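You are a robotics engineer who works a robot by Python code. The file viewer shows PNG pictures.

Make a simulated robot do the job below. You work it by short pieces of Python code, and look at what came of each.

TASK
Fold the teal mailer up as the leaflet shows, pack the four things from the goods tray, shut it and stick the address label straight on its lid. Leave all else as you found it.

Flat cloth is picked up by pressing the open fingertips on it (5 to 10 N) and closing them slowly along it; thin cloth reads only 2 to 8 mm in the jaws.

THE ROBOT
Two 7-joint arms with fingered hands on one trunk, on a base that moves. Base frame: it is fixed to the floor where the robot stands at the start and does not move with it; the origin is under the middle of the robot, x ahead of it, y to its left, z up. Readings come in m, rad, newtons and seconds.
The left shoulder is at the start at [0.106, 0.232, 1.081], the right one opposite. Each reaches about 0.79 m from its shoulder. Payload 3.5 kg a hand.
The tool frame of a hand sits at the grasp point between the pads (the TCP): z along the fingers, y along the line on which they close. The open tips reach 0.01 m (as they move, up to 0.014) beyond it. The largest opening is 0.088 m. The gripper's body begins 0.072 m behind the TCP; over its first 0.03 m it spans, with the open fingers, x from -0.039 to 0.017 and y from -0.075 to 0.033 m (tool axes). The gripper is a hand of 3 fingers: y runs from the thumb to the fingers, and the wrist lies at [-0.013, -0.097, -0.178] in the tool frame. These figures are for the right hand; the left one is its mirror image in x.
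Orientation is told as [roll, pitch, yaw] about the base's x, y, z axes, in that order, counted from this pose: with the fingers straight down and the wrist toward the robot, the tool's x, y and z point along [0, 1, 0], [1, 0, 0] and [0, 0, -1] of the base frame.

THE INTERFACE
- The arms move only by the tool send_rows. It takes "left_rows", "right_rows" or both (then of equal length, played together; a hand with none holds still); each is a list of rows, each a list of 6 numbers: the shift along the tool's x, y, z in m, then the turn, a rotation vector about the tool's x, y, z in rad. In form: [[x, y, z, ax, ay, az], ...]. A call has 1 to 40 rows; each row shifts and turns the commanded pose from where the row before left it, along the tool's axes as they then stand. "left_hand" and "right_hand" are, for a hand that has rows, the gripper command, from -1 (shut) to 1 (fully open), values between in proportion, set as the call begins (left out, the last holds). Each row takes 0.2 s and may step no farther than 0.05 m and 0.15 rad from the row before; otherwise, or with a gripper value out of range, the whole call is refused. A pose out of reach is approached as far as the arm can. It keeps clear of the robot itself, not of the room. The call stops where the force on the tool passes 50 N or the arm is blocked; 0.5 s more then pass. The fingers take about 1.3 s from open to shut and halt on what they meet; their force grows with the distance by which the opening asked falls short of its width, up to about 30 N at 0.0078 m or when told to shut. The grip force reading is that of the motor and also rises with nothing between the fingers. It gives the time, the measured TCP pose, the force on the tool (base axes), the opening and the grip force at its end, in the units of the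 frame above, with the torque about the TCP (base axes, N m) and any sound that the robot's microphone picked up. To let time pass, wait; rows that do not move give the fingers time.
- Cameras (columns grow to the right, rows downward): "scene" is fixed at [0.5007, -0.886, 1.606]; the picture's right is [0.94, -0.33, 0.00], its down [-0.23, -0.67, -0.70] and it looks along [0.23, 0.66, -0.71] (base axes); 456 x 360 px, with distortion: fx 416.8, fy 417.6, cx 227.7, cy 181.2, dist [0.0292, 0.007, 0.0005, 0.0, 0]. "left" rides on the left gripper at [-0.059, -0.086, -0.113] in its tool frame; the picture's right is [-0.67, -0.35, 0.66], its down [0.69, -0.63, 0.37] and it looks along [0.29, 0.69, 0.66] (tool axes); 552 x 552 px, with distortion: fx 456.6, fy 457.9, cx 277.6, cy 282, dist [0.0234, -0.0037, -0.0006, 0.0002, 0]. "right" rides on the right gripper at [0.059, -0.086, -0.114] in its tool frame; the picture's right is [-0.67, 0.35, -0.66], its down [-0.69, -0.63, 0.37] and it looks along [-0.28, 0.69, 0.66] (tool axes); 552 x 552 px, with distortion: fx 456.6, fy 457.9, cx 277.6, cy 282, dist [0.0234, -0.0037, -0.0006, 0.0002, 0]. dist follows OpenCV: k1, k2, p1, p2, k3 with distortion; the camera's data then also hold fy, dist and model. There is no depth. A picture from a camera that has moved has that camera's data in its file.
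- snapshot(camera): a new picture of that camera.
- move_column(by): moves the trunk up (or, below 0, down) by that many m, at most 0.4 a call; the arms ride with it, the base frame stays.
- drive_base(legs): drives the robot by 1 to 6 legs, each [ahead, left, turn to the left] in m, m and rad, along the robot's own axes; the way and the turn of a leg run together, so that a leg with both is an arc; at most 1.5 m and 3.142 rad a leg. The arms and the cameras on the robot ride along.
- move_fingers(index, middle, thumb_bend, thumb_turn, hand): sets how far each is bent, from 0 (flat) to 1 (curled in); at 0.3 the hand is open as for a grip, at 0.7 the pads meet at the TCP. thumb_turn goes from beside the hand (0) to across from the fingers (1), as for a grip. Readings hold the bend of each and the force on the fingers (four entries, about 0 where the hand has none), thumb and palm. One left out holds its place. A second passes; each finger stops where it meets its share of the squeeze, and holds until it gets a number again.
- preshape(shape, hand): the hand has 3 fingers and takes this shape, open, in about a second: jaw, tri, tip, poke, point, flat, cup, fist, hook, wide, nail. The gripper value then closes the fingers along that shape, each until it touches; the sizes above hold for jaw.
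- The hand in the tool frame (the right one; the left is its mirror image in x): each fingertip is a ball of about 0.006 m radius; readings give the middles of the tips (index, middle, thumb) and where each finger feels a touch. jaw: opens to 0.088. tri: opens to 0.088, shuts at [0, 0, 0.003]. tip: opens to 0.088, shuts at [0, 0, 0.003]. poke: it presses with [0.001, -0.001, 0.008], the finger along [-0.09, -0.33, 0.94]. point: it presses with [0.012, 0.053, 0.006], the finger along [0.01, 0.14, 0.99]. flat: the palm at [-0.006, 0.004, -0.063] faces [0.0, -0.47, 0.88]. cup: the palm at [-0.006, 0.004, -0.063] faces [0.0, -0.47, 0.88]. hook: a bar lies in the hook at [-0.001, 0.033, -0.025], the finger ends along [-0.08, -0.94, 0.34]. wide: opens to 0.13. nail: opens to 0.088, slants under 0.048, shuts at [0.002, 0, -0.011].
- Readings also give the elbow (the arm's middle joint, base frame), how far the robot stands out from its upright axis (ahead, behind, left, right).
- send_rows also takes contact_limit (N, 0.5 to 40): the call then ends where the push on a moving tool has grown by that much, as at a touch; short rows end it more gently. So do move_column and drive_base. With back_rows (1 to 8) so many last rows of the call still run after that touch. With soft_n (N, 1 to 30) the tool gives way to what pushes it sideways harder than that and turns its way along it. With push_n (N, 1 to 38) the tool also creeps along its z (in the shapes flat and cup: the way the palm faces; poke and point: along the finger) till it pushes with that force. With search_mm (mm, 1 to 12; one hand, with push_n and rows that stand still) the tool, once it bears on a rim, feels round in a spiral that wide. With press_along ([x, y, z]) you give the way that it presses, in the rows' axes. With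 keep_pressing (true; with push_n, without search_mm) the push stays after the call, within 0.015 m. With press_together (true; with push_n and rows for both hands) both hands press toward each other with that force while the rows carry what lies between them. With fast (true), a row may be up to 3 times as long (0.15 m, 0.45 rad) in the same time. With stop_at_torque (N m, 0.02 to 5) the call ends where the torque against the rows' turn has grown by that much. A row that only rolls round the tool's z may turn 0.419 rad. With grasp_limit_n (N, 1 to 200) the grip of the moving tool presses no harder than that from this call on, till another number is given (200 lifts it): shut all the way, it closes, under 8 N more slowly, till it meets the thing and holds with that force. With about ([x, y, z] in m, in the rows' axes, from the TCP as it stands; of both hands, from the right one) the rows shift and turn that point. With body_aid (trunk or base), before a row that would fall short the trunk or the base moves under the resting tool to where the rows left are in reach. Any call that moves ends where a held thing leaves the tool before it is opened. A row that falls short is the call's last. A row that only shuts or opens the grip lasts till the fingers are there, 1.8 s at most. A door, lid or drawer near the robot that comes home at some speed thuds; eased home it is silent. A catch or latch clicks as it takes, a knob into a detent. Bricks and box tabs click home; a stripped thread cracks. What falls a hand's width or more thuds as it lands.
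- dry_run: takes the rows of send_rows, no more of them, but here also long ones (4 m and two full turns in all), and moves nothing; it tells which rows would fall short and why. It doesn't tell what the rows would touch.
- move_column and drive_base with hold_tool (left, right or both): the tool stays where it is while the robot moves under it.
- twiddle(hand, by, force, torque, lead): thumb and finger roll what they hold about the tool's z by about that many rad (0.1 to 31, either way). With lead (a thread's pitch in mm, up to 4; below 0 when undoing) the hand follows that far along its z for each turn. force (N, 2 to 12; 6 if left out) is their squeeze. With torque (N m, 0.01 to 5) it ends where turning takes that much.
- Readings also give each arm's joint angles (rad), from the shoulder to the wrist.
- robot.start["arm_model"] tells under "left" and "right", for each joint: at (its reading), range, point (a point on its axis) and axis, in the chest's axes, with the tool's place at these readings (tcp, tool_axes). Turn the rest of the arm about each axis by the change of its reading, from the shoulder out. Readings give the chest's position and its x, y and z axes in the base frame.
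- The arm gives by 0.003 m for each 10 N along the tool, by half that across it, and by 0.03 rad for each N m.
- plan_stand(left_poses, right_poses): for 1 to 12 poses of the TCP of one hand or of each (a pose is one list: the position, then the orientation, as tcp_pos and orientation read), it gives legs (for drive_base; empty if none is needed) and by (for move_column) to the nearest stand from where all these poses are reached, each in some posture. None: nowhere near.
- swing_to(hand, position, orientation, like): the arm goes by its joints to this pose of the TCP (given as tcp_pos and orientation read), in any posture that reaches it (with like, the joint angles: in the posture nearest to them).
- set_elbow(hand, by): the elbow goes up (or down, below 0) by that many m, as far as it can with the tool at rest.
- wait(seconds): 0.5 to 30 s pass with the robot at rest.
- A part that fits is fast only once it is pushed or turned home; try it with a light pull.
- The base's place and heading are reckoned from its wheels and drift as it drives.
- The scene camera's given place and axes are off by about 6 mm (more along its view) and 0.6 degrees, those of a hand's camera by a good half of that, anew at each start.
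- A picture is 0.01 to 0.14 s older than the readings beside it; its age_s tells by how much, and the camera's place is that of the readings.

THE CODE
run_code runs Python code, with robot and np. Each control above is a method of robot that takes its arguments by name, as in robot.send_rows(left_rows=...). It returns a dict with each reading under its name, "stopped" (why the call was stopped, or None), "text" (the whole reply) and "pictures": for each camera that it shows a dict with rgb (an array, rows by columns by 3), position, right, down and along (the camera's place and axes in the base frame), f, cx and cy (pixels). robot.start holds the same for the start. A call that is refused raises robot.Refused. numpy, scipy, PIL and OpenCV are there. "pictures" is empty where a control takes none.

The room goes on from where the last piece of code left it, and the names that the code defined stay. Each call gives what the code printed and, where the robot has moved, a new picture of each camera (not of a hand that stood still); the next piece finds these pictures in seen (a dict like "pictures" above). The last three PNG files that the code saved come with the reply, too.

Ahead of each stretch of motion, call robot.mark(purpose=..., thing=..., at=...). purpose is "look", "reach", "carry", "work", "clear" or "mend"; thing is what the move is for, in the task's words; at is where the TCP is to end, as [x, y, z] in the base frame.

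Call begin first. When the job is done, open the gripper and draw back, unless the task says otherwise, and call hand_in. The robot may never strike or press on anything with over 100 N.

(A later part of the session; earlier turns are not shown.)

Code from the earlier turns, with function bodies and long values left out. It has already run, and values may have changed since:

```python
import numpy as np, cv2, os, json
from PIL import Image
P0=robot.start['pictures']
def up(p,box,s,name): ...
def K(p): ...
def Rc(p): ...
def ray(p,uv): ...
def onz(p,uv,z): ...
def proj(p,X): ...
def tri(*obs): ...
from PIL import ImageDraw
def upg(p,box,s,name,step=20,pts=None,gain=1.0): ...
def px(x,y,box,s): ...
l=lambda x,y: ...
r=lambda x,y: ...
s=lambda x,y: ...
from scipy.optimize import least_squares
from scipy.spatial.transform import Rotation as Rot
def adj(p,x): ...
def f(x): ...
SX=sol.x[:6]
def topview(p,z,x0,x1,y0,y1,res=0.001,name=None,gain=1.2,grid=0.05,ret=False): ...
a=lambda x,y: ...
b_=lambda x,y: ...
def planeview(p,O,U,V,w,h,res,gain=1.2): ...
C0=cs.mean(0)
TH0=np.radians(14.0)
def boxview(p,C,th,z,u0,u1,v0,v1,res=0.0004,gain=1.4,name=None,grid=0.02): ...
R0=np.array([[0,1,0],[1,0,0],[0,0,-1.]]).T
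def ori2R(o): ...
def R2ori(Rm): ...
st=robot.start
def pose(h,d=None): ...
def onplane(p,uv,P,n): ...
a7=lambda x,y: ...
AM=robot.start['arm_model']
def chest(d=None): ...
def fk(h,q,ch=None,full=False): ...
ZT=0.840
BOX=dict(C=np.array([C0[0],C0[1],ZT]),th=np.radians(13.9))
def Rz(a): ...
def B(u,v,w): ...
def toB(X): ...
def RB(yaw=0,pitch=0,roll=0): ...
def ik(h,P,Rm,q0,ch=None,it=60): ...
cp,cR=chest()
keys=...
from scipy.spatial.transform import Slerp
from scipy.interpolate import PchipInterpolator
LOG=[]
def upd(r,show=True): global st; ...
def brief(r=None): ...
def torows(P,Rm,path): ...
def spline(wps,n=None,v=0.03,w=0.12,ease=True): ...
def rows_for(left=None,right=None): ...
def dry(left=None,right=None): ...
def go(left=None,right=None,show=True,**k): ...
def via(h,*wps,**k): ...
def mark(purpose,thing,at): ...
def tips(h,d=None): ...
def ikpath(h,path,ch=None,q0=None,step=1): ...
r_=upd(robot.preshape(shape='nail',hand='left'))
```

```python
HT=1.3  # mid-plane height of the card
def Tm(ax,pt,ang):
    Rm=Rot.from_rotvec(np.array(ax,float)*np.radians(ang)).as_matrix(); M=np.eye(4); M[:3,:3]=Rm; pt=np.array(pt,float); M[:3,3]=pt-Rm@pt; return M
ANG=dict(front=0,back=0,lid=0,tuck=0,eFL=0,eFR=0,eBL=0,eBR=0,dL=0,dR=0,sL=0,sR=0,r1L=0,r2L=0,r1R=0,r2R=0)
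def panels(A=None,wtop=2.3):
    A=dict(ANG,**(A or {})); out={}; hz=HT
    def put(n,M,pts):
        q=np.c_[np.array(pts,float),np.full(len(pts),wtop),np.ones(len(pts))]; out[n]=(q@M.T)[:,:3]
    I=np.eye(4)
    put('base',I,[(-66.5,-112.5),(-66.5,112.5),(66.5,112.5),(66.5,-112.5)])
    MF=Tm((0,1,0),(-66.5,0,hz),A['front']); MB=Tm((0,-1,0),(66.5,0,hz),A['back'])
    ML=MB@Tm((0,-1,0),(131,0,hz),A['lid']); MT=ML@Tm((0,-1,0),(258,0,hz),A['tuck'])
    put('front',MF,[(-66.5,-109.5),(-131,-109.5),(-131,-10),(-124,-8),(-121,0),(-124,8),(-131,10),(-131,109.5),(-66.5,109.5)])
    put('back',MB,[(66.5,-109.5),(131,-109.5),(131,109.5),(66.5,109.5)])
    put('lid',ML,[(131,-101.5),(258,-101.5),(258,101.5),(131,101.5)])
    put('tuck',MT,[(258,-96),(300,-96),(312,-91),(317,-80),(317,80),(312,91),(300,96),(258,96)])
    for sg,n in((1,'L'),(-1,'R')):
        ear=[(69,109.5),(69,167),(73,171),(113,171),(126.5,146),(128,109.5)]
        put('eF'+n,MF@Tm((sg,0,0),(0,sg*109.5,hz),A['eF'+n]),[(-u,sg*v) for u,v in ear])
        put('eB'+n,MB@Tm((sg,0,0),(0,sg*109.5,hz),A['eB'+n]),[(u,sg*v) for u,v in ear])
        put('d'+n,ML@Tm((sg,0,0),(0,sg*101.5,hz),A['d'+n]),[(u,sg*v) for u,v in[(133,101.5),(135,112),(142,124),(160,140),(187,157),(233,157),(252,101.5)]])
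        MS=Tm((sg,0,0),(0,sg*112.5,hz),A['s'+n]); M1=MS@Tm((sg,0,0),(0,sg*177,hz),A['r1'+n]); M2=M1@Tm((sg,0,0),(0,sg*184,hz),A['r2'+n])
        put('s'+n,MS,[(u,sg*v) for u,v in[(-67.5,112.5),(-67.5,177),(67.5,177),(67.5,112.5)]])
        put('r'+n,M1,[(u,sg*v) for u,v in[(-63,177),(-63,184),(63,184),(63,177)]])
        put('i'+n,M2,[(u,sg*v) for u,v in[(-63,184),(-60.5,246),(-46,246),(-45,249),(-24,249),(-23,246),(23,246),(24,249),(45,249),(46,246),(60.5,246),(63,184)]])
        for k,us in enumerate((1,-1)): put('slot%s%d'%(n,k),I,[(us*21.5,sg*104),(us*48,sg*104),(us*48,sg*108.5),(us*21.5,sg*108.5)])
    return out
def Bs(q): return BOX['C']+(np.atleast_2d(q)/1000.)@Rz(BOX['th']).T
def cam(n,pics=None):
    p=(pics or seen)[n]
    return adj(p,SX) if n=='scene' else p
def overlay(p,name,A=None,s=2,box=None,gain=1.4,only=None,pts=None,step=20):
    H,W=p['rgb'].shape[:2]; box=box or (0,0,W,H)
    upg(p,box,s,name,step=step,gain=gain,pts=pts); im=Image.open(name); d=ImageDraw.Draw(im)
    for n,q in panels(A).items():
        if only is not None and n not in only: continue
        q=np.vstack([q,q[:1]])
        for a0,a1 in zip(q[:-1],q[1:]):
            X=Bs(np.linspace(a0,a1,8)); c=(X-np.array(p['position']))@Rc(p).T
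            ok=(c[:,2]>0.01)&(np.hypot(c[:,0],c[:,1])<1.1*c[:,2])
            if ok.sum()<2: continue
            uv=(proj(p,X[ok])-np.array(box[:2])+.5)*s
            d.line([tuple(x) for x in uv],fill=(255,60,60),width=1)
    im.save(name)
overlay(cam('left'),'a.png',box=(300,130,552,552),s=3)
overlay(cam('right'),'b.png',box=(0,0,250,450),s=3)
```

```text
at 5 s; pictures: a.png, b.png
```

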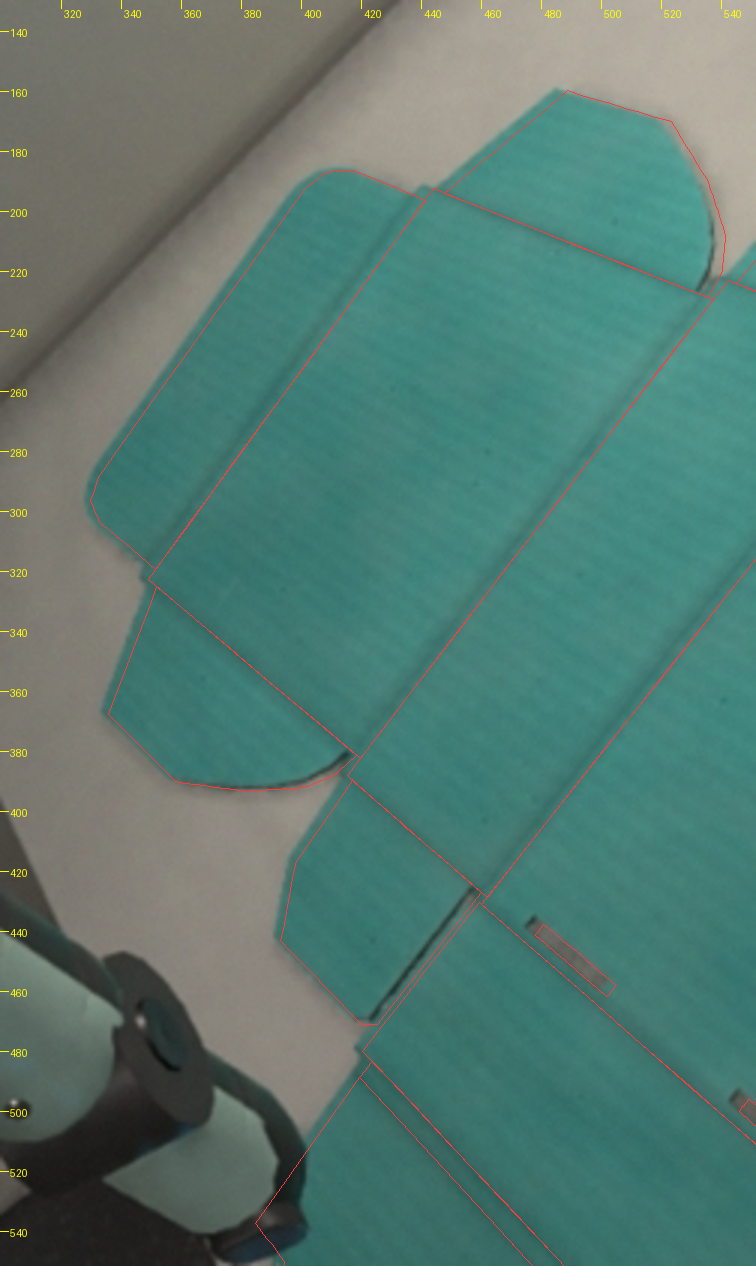

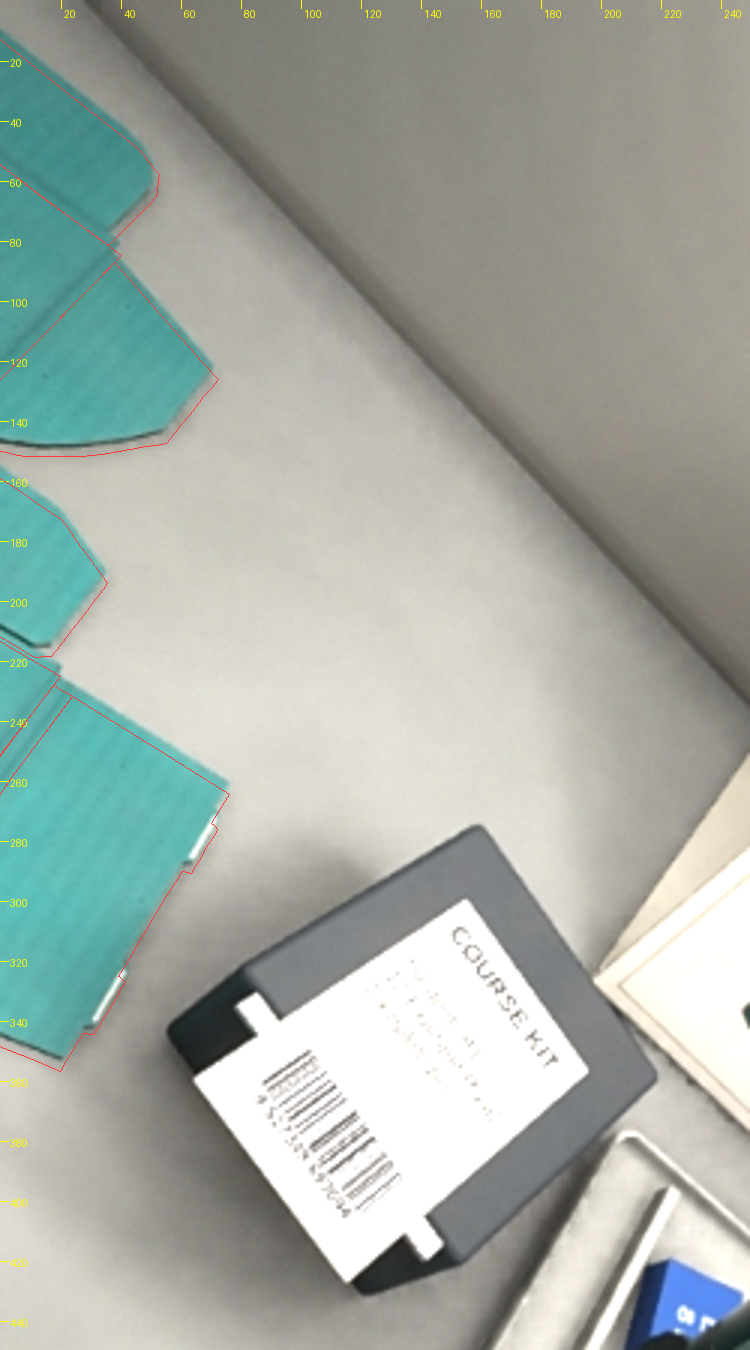

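```python
BOX['C']=B(4,1,0)
def gv(op): return float(np.clip(op/0.088*2-1,-1,1))
RL=RB(-35,8); RR=RB(78)
pl_=via('left',(B(-135,75,45),RL),n=14); pr_=via('right',(B(8,-45,35),RR),n=14)
ikpath('left',pl_,step=5); ikpath('right',pr_,step=5)
dry(pl_,pr_)
```

```text
0 [ 2.01  1.13 -1.35  1.98  1.97 -1.71  1.82] 0.0 0.0 [0.43 0.47 1.34]
5 [ 1.76  1.14 -1.4   2.29  1.55 -1.55  1.96] 0.0 0.0 [0.45 0.49 1.28]
10 [ 1.41  1.02 -1.55  2.42  0.95 -1.53  2.09] 0.0 0.0 [0.46 0.49 1.18]
13 [ 1.26  0.95 -1.63  2.39  0.68 -1.5   2.08] 0.0 0.0 [0.46 0.49 1.14]
0 [ 1.57  1.54 -0.84  2.13  2.11 -1.79  1.49] 0.0 0.0 [ 0.35 -0.42  1.28]
5 [ 1.25  1.2  -0.82  2.05  1.78 -1.44  0.91] 0.0 0.0 [ 0.42 -0.39  1.19]
10 [ 1.13  0.67 -0.89  1.5   1.82 -1.31 -0.07] 0.0 0.0 [ 0.48 -0.28  1.08]
13 [ 1.17  0.39 -0.89  1.05  1.94 -1.39 -0.56] 0.0 0.0 [ 0.49 -0.2   1.06]
every row is in reach
left fingertips at the last pose, as now bent (base frame): [[0.579, 0.142, 0.891], [0.53, 0.169, 0.921], [0.488, 0.177, 0.878]]
right fingertips at the last pose, as now bent (base frame): [[0.696, 0.127, 0.875], [0.71, 0.129, 0.874], [0.704, 0.029, 0.876]]
at 5 s; pictures: scene
```

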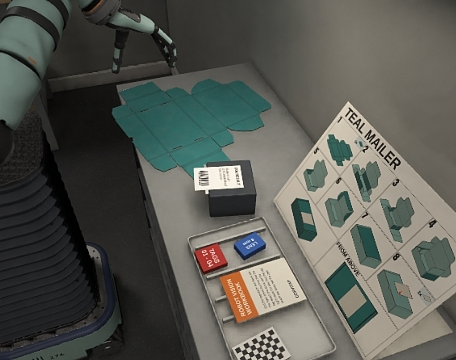

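```python
mark('reach','teal mailer front wall',B(-135,75,45))
r_=go(pl_,pr_,left_hand=gv(0.04),right_hand=gv(0.07))
for h in('left','right'): print(st[h+'_fingertips'],st[h+'_bend'],st[h+'_joint angles']); print(tips(h))
```

```text
t 9.0 stopped: None
  left B [-137.8   76.8   48.2] ori [ -0.3  -8.  -21.1] F [ 0.29 -0.07  0.  ] op 0.0403 ff [0.1, 0.1, 0.1, 0.0, 0.0, 0.0] elb [0.4547, 0.4893, 1.1405]
  right B [  5.6 -44.5  39.2] ori [ 0.   0.  91.9] F [-0.36 -0.63 -0.1 ] op 0.0688 ff [0.0, 0.0, 0.1, 0.0, 0.0, 0.0] elb [0.4936, -0.2042, 1.0677]
  >> left joints allow a turn about the tool's z of: [3.316, -0.698] | right joints allow a turn about the tool's z of: [2.967, -0.524]
[[-0.0015, 0.0261, -0.0103], [0.0078, -0.0028, -0.0399], [0.0001, -0.0265, -0.0112]] [0.6, 0.93, 0.39, 1.0] [1.265, 0.956, -1.634, 2.409, 0.688, -1.518, 2.098]
[[-118.6217   61.619    62.0242]
 [-140.0089   88.1177   87.2881]
 [-160.4827   92.8722   55.6197]]
[[0.0046, 0.0411, 0.0029], [-0.0085, 0.0415, 0.0025], [-0.0002, -0.0424, 0.003]] [0.39, 0.38, 0.38, 0.98] [1.166, 0.41, -0.899, 1.093, 1.939, -1.384, -0.527]
[[  9.6059  -3.3254  36.3   ]
 [ 22.5029  -5.6572  36.7   ]
 [ -3.0561 -85.9992  36.2   ]]
at 9 s; pictures: scene, right, left
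```

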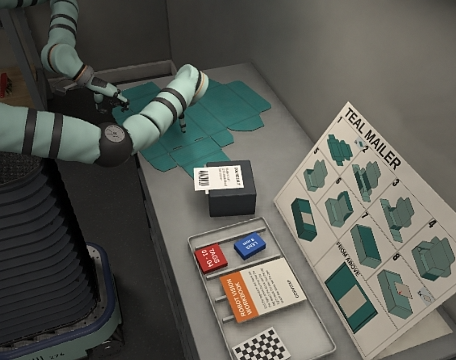

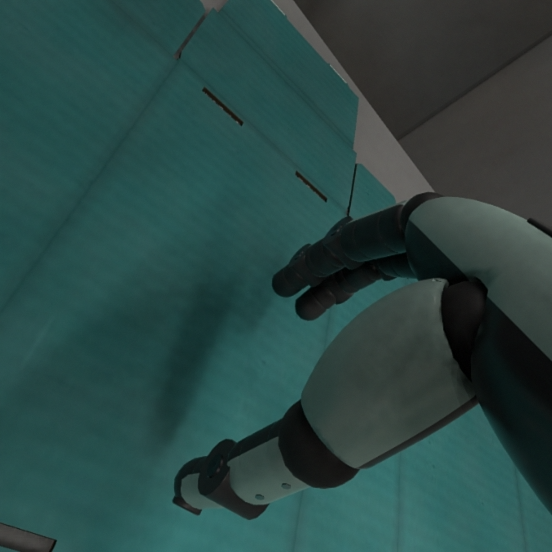

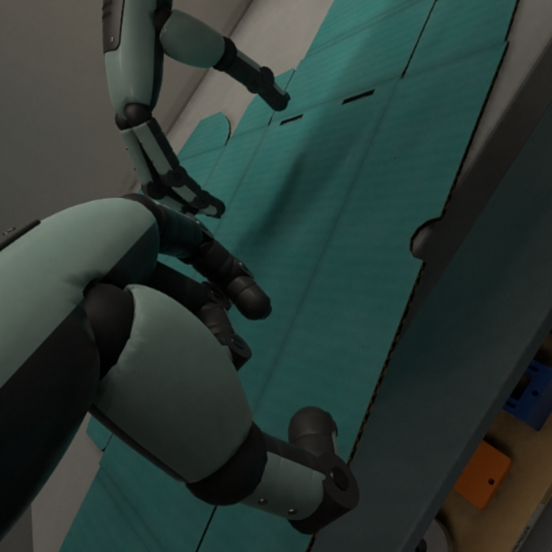

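```python
upg(cam('left'),(190,220,400,552),4,'a.png',gain=2.6)
overlay(cam('left'),'b.png',s=2.2,gain=1.8)
overlay(cam('right'),'c.png',s=2.2,gain=1.8)
def toolpt(h,uv,x=0.0,p=None):
    P,Rm=pose(h); X=onplane(p or cam(h),uv,P+Rm[:,0]*x,Rm[:,0]); return np.round(Rm.T@(X-P)*1000,1)
P,Rm=pose('left'); print(proj(cam('left'),P+np.array(st['left_fingertips'])@Rm.T))
```

```text
[[249.6903 304.5086]
 [184.6652 361.7589]
 [302.529  435.2541]]
at 9 s; pictures: a.png, b.png, c.png
```

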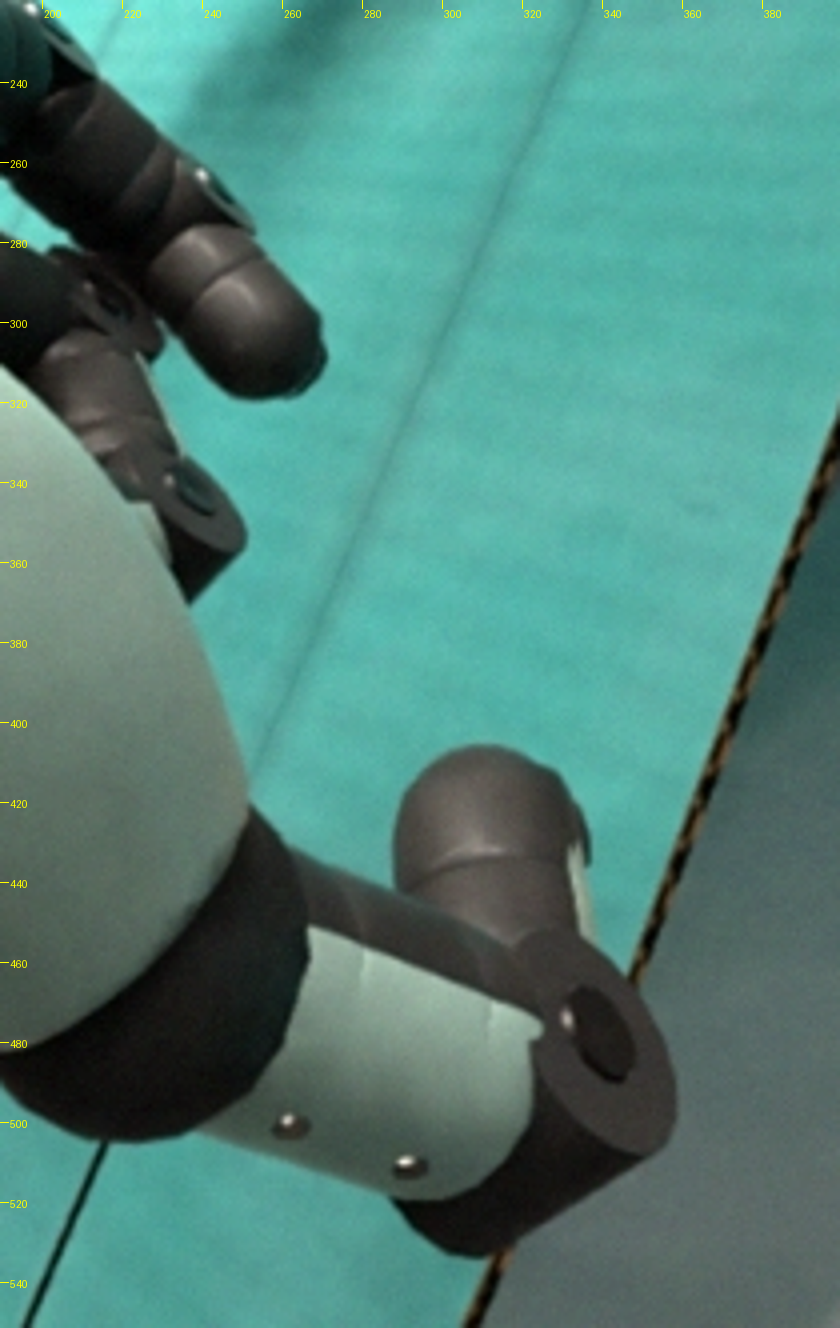

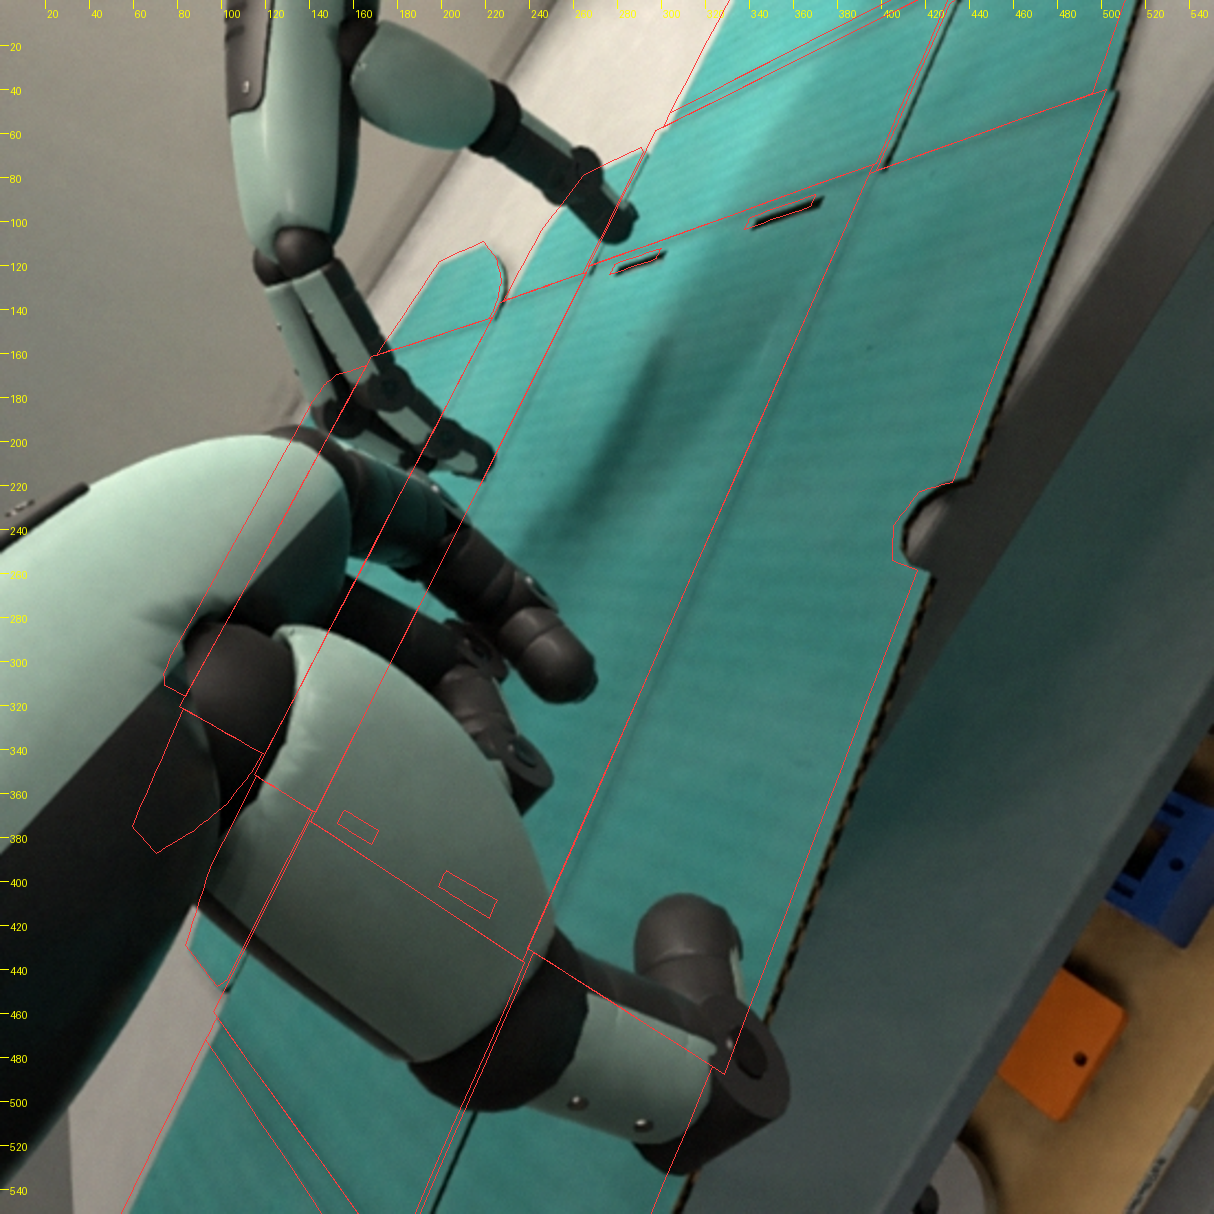

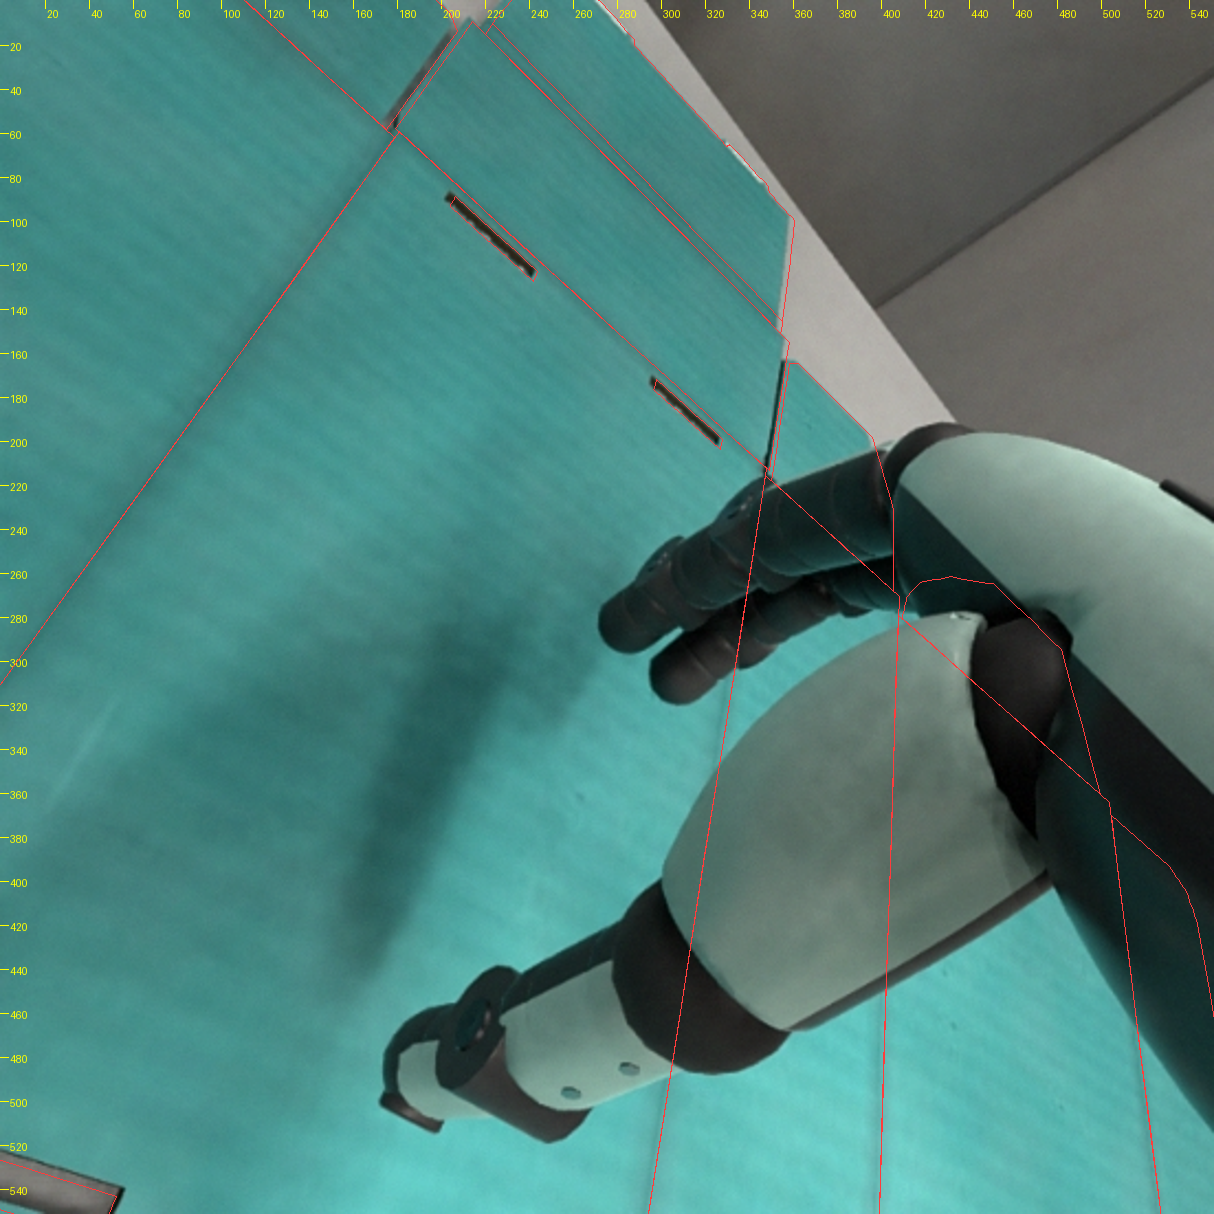

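```python
P2={k:seen[k] for k in seen}; st2=st
t22=lambda x,y:px(x,y,(0,0),2.2)
def adjh(p,x):
    # x: small turn and shift in the camera's own axes
    Rm=Rc(p).T; q=dict(p); Rn=Rm@Rot.from_rotvec(x[:3]).as_matrix()
    q['right'],q['down'],q['along']=Rn.T; q['position']=np.array(p['position'])+Rm@x[3:6]; return q
obs0=[('left',P0['left'],[((68.3,-110),l(513,338)),((-68.3,-110),l(792,440)),((-68.3,110),l(412,948)),((68.3,110),l(224,750)),((113,-171),l(525,199)),((60.5,-246),l(723,62)),((67.5,-177),l(609,204)),((233,-157),l(349,185)),((-60.5,246),l(195,1217)),((-131,-10),l(771,772)),((-131,10),l(727,830)),((-131,109.5),l(538,1074))]),
      ('right',P0['right'],[((68.3,-110),r(150,22)),((113,-171),r(426,124)),((60.5,-246),r(587,399)),((67.5,-177),r(383,215)),((-67.5,-177),r(151,489)),((-60.5,-246),r(424,654))])]
obs2=[('left',P2['left'],[((-21.5,-106.2),t22(752,222)),((-48,-106.2),t22(822,202)),((48,-106.2),t22(616,271)),((21.5,-106.2),t22(664,255)),((-131,-109.5),t22(1113,91)),((-131,-10),t22(968,478)),((-131,10),t22(928,571)),((-68.3,-110),t22(883,170))]),
      ('right',P2['right'],[((-48,106.2),t22(448,196)),((-21.5,106.2),t22(533,272)),((21.5,106.2),t22(653,381)),((48,106.2),t22(718,441)),((-68.3,110),t22(390,126)),((68.3,110),t22(766,468)),((60.5,246),t22(790,218)),((-21.5,-104),t22(120,1187))])]
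tipobs=[('left',2,(311,429)),('left',0,(253.5,303)),('right',0,t22(630,622)),('right',1,t22(680,674))]
def f(x):
    cx={'left':x[0:6],'right':x[6:12]}; z=x[12]; res=[]
    for obs,bp in((obs0,x[13:16]),(obs2,x[16:19])):
        for h,p,pp in obs:
            q=adjh(p,cx[h])
            for (u,v),uv in pp: res.append(proj(q,np.array([bp[0],bp[1],z])+Rz(bp[2])@np.array([u,v,0])/1000)-uv)
    for h,i,uv in tipobs:
        P,Rm=pose(h,st2); res.append(0.7*(proj(adjh(P2[h],cx[h]),P+Rm@np.array(st2[h+'_fingertips'][i]))-np.array(uv)))
    return np.r_[np.concatenate(res),x[0:3]/0.006,x[3:6]/0.003,x[6:9]/0.006,x[9:12]/0.003]
x0=np.r_[np.zeros(12),0.8423,C0[:2],TH0,BOX['C'][:2],TH0]
sol=least_squares(f,x0,x_scale=0.01); print(sol.x); print(np.round(sol.fun,1))
CX={'left':sol.x[:6],'right':sol.x[6:12]}; SOL=sol.x
def cam(n,pics=None):
    p=(pics or seen)[n]
    return adj(p,SX) if n=='scene' else adjh(p,CX[n])
print(np.degrees(sol.x[[15,18]]))
for nm,uv,xx in[('tip',(311,429),0),('IP',(339,478),-0.008),('nail',(336,428),-0.005),('mcp',(222,462),0),('iDIP',(243,267),-0.008),('inail',(269,311),-0.002)]: print(nm,toolpt('left',uv,xx))
```

```text
[ 0.0004  0.0024 -0.0048 -0.0024  0.001  -0.0005  0.0008 -0.0002 -0.0033  0.0001 -0.0007 -0.0007  0.8426  0.6811  0.1176  0.2493  0.683   0.1199  0.2502]
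[-0.1  0.5 -0.5  0.4  1.3 -0.6  0.1 -0.1 -0.3  0.4  0.2  0.5 -0.3  0.6  0.6 -0.  -0.3 -0.2 -1.2  1.   0.6 -1.7  0.7 -0.6 -0.3 -0.3  0.5 -0.2  0.3  0.4 -0.1
 -0.3 -1.2  0.3  0.   0.8  0.5  1.  -1.2 -0.3  0.1 -0.1 -0.4 -0.1  1.2 -1.  -1.6  1.   1.2 -1.1 -0.4  0.1  1.   0.3  0.  -0.1 -0.2 -0.5  0.3 -0.8 -1.6  0.2
  0.5  2.3  0.8 -0.9  0.  -0.5 -1.3  1.5  1.2 -1.   0.1  0.8 -0.1 -0.8  0.1  0.4 -0.8 -0.8  0.3 -0.2  0.1 -0.  -0.6  0.  -0.2 -0.2]
[14.2817 14.3368]
tip [  0.  -25.6  -9.9]
IP [ -8.  -46.2 -22.4]
nail [ -5.  -28.   -5.7]
mcp [ -0.  -40.4 -49.1]
iDIP [ -8.   32.9 -19.7]
inail [-2.  23.3 -4.8]
at 9 s; pictures: none, as the robot has not moved
```

```python
BOX['C']=np.array([SOL[16],SOL[17],0.8402]); BOX['th']=SOL[18]
def avgsnap(n,k=4):
    ps=[robot.snapshot(camera=n)['pictures'][n] for i in range(k)]
    p=dict(ps[0],rgb=np.mean([q['rgb'] for q in ps],axis=0).astype(np.uint8)); return cam(n,{n:p})
pL=avgsnap('left'); pR=avgsnap('right')
upg(pL,(235,55,305,125),14,'a.png',gain=3,step=10)
upg(pL,(165,160,235,230),14,'b.png',gain=3,step=10)
upg(pR,(160,430,270,530),9,'c.png',gain=3,step=10)
```

```text
at 9 s; pictures: a.png, b.png, c.png
```

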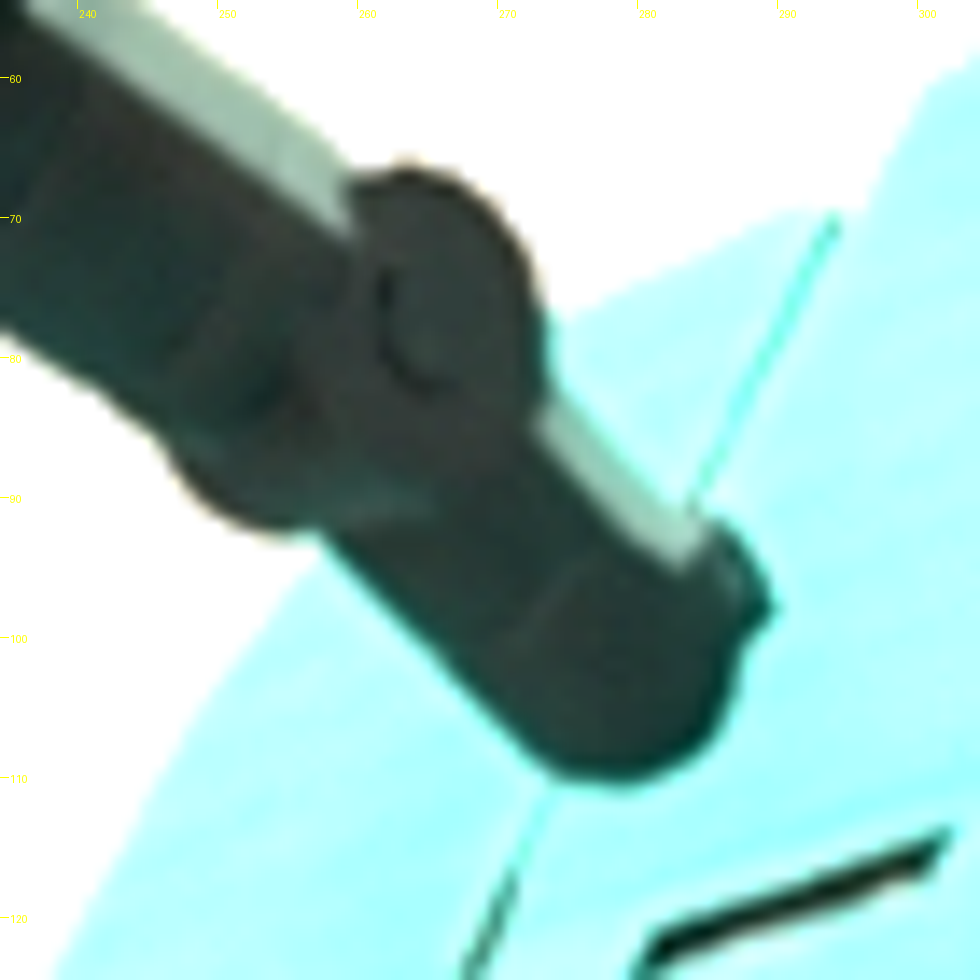

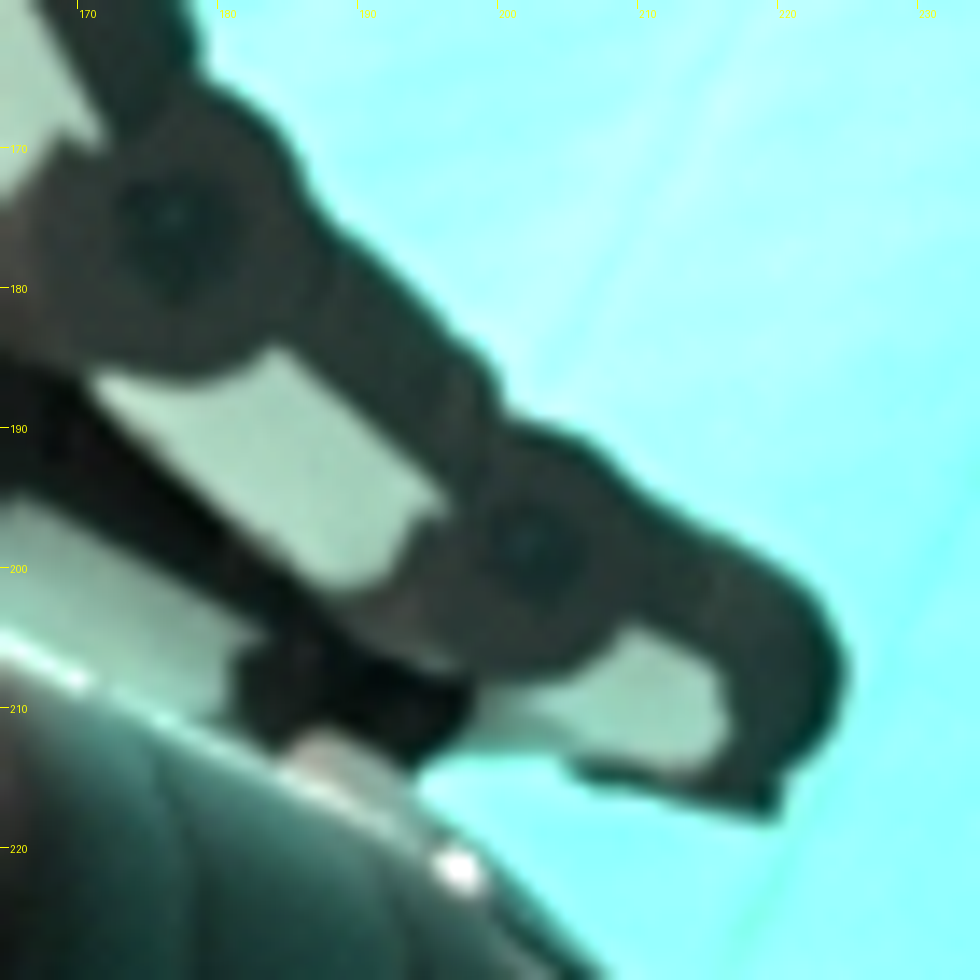

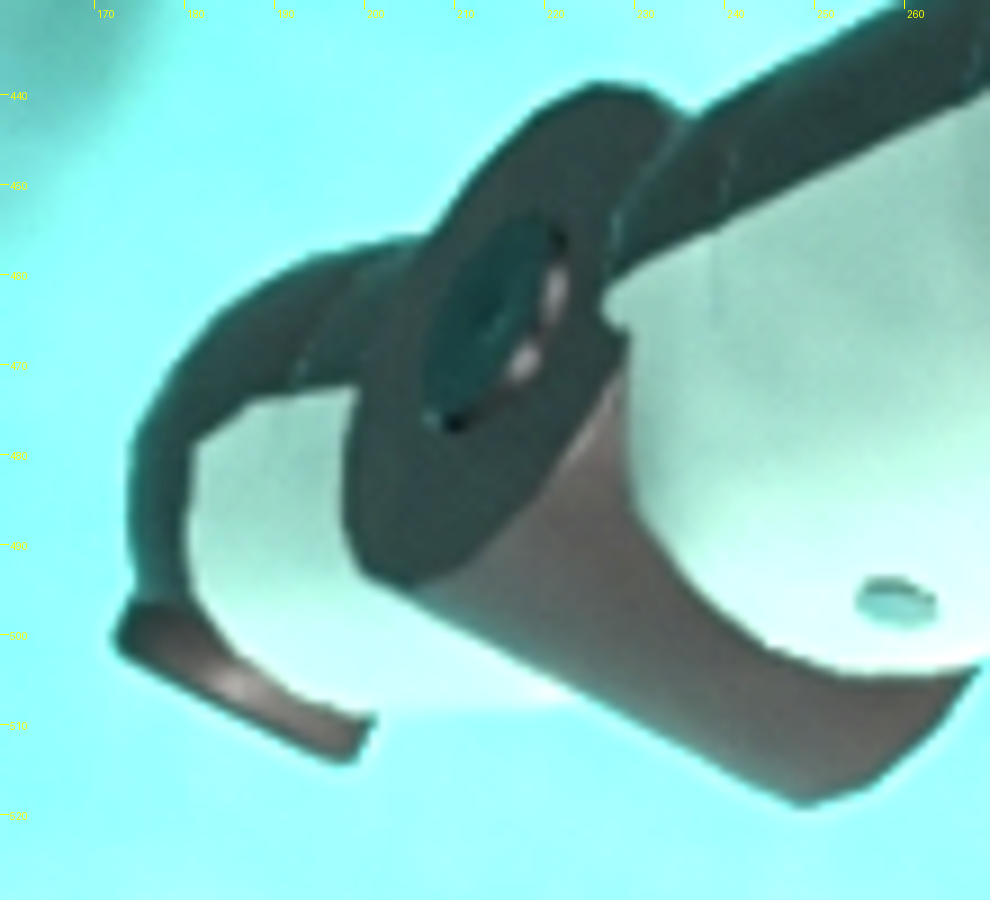

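```python
TH_N=np.array([0,-0.0265,-0.0112])
def at(pt,off,Rm): return (B(*pt)-Rm@np.array(off),Rm)
def arcF(phi,v,rho=56,off=7.5,hu=-66.5,sg=-1):
    c,s_=np.cos(np.radians(phi)),np.sin(np.radians(phi))
    return (hu+sg*(rho*c+off*s_),v,HT+rho*s_-off*c)
RL=RB(-45,24)
pl_=via('left',at((-146,102,18),TH_N,RL),at((-143,100,-7),TH_N,RL),at((-124,90,-8),TH_N,RL),v=0.015,w=0.1)
pr_=via('right',(B(8,-45,15),RB(78)),n=len(pl_))
q=ikpath('left',pl_,step=3)
ikpath('left',[at(arcF(a,88),TH_N,RL) for a in range(0,131,20)],q0=q)
mark('reach','teal mailer front wall',pl_[-1][0])
go(pl_,pr_); print(toB(pl_[-1][0]),tips('left'))
mark('work','teal mailer floor, hold down',B(8,-45,10))
upd(robot.send_rows(right_rows=[[0]*6]*5,push_n=8,keep_pressing=True)); print(tips('right'),st['right_fingertips'])
```

```text
0 [ 1.24  0.97 -1.65  2.4   0.58 -1.46  2.07] 0.0 0.0 [0.45 0.5  1.13]
3 [ 1.1   1.03 -1.72  2.34  0.09 -1.26  2.06] 0.0 0.0 [0.42 0.52 1.11]
6 [ 1.04  0.99 -1.74  2.23 -0.09 -1.18  2.09] 0.0 0.0 [0.42 0.51 1.09]
8 [ 1.07  0.97 -1.73  2.18 -0.07 -1.13  2.09] 0.0 0.0 [0.43 0.51 1.09]
0 [ 1.08  0.96 -1.73  2.17 -0.06 -1.13  2.08] 0.0 0.0 [0.43 0.51 1.1 ]
1 [ 1.12  0.99 -1.72  2.23 -0.   -1.15  2.06] 0.0 0.0 [0.43 0.51 1.11]
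2 [ 1.16  1.02 -1.71  2.25  0.05 -1.13  2.05] 0.0 0.0 [0.43 0.51 1.12]
3 [ 1.21  1.05 -1.7   2.25  0.09 -1.09  2.03] 0.0 0.0 [0.43 0.51 1.14]
4 [ 1.26  1.07 -1.7   2.22  0.11 -1.03  2.01] 0.0 0.0 [0.44 0.51 1.15]
5 [ 1.29  1.08 -1.7   2.17  0.11 -0.95  2.  ] 0.0 0.0 [0.44 0.51 1.16]
6 [ 1.3   1.07 -1.7   2.09  0.09 -0.87  1.99] 0.0 0.0 [0.44 0.51 1.16]
t 11.2 stopped: None
  left B [-104.2   68.4   -7.7] ori [  0.1 -23.7 -30.7] F [-0.82  0.42  0.1 ] op 0.0403 ff [0.0, 0.1, 0.1, 0.1, 1.0, 0.0] elb [0.4254, 0.5069, 1.095]
  right B [  8.4 -45.2  12.5] ori [-0.2  0.3 92.5] F [ 0.21 -0.78  1.4 ] op 0.0687 ff [0.0, 1.2, 0.1, 0.0, 0.1, 0.1] elb [0.4863, -0.1916, 1.0568]
  >> left joints allow a turn about the tool's z of: [4.538, -1.92] | right joints allow a turn about the tool's z of: [2.967, -0.349]
[-103.6605   69.6605   -7.4532] [[ -91.2943   53.3409   12.2067]
 [-111.889    86.9946   27.7357]
 [-124.4933   88.7882   -8.0775]]
t 12.6 stopped: None
  left B [-104.4   68.3   -7.3] ori [  0.1 -23.8 -30.5] F [-0.78  0.2  -0.7 ] op 0.0407 ff [0.0, 0.0, 0.0, 0.1, 0.6, 0.0] elb [0.4272, 0.5067, 1.0969]
  right B [  9.9 -45.2  12.6] ori [-0.5 -0.5 92.4] F [ 0.48 -0.12  7.4 ] op 0.0688 ff [0.0, 7.5, 0.1, 0.0, 0.2, 0.0] elb [0.4889, -0.1888, 1.0554]
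  >> right joints allow a turn about the tool's z of: [2.967, -0.349]
[[ 13.9366  -4.0213   9.9922]
 [ 26.9036  -7.4737   9.9938]
 [  1.3898 -86.7095   9.2626]] [[0.0046, 0.0411, 0.0029], [-0.0088, 0.0404, 0.003], [-0.0002, -0.0424, 0.003]]
at 13 s; pictures: scene, right, left
```

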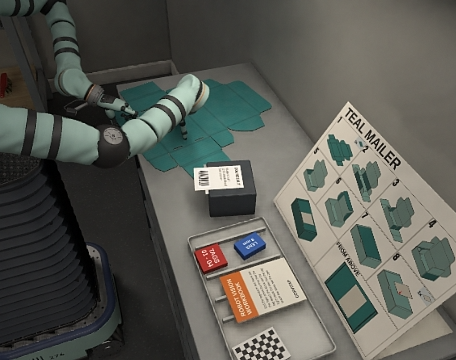

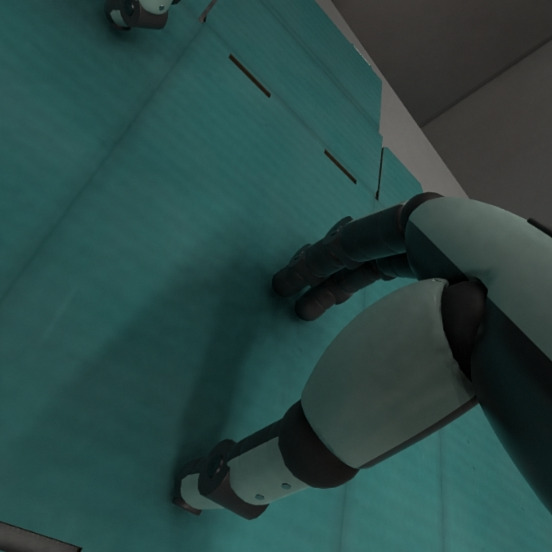

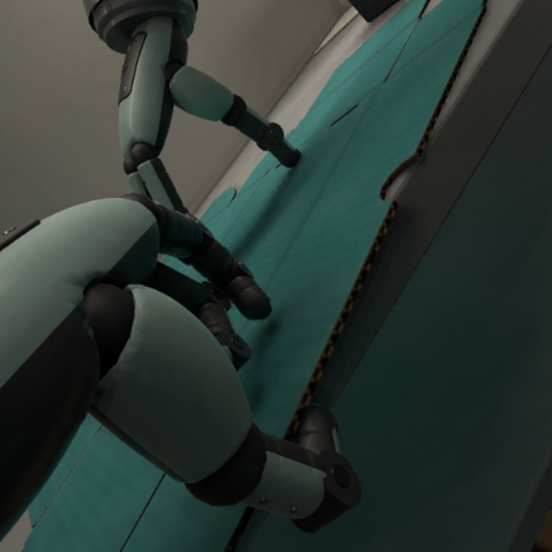

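```python
mark('work','teal mailer floor, hold down',B(8,-45,11))
upd(robot.send_rows(right_rows=[[0,0,0,-0.013,0,0]]*2+[[0]*6]*3,push_n=11,keep_pressing=True)); print(tips('right'))
pa=[at(arcF(a,88,rho=57),TH_N,RL) for a in (6,14,24,35,45)]
mark('work','teal mailer front wall',pa[-1][0])
go(left=pa+[pa[-1]]*2); print(tips('left'),st['left_fingertips'])
```

```text
t 14.0 stopped: None
  left B [-104.2   68.5   -7.5] ori [  0.1 -23.8 -30.5] F [-0.75 -0.12  0.  ] op 0.0405 ff [0.0, 0.0, 0.1, 0.0, 1.0, 0.1] elb [0.4272, 0.5067, 1.0969]
  right B [ 10.  -45.4  12.6] ori [-0.2 -1.1 92.4] F [-0.71 -0.34  9.8 ] op 0.0685 ff [0.1, 3.0, 0.0, 0.0, 7.1, 0.0] elb [0.4848, -0.19, 1.0551]
  >> right joints allow a turn about the tool's z of: [2.967, -0.349]
[[ 13.9755  -4.2095  10.5087]
 [ 27.4895  -6.5335   9.66  ]
 [  1.387  -86.5914   9.9587]]
t 15.9 stopped: None
  left B [-90.4  68.2  35.4] ori [  0.1 -24.4 -30.9] F [-4.01  2.88 -3.6 ] op 0.0417 ff [0.1, 0.1, 0.0, 0.0, 5.2, 0.0] elb [0.43, 0.5141, 1.1287]
  right B [ 10.6 -42.   15.1] ori [-0.3 -1.1 92.1] F [ 1.91 -0.59 12.6 ] op 0.0685 ff [0.1, 5.5, 0.1, 0.1, 6.7, 0.0] elb [0.4877, -0.1912, 1.0581]
  >> left joints allow a turn about the tool's z of: [4.363, -1.92]
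[[ -77.7779   53.2439   55.562 ]
 [ -98.3439   87.1412   70.5911]
 [-112.043    87.2683   35.4063]] [[-0.0015, 0.0261, -0.0103], [0.0078, -0.0028, -0.0399], [-0.0019, -0.0262, -0.0119]]
at 16 s; pictures: scene, left
```

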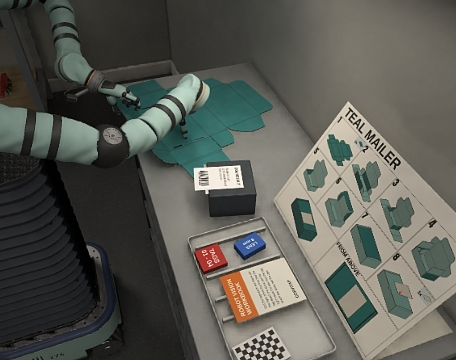

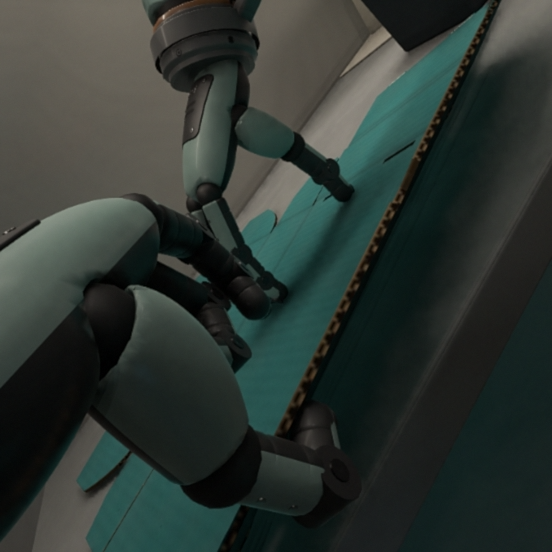

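```python
def snap(n): return cam(n,robot.snapshot(camera=n)['pictures'])
overlay(cam('left'),'a.png',dict(front=42),s=2.2,gain=1.8)
overlay(snap('right'),'b.png',dict(front=42),s=2.2,gain=1.8)
upg(cam('scene'),(90,55,290,215),5,'c.png',gain=1.4)
```

```text
at 16 s; pictures: a.png, b.png, c.png
```

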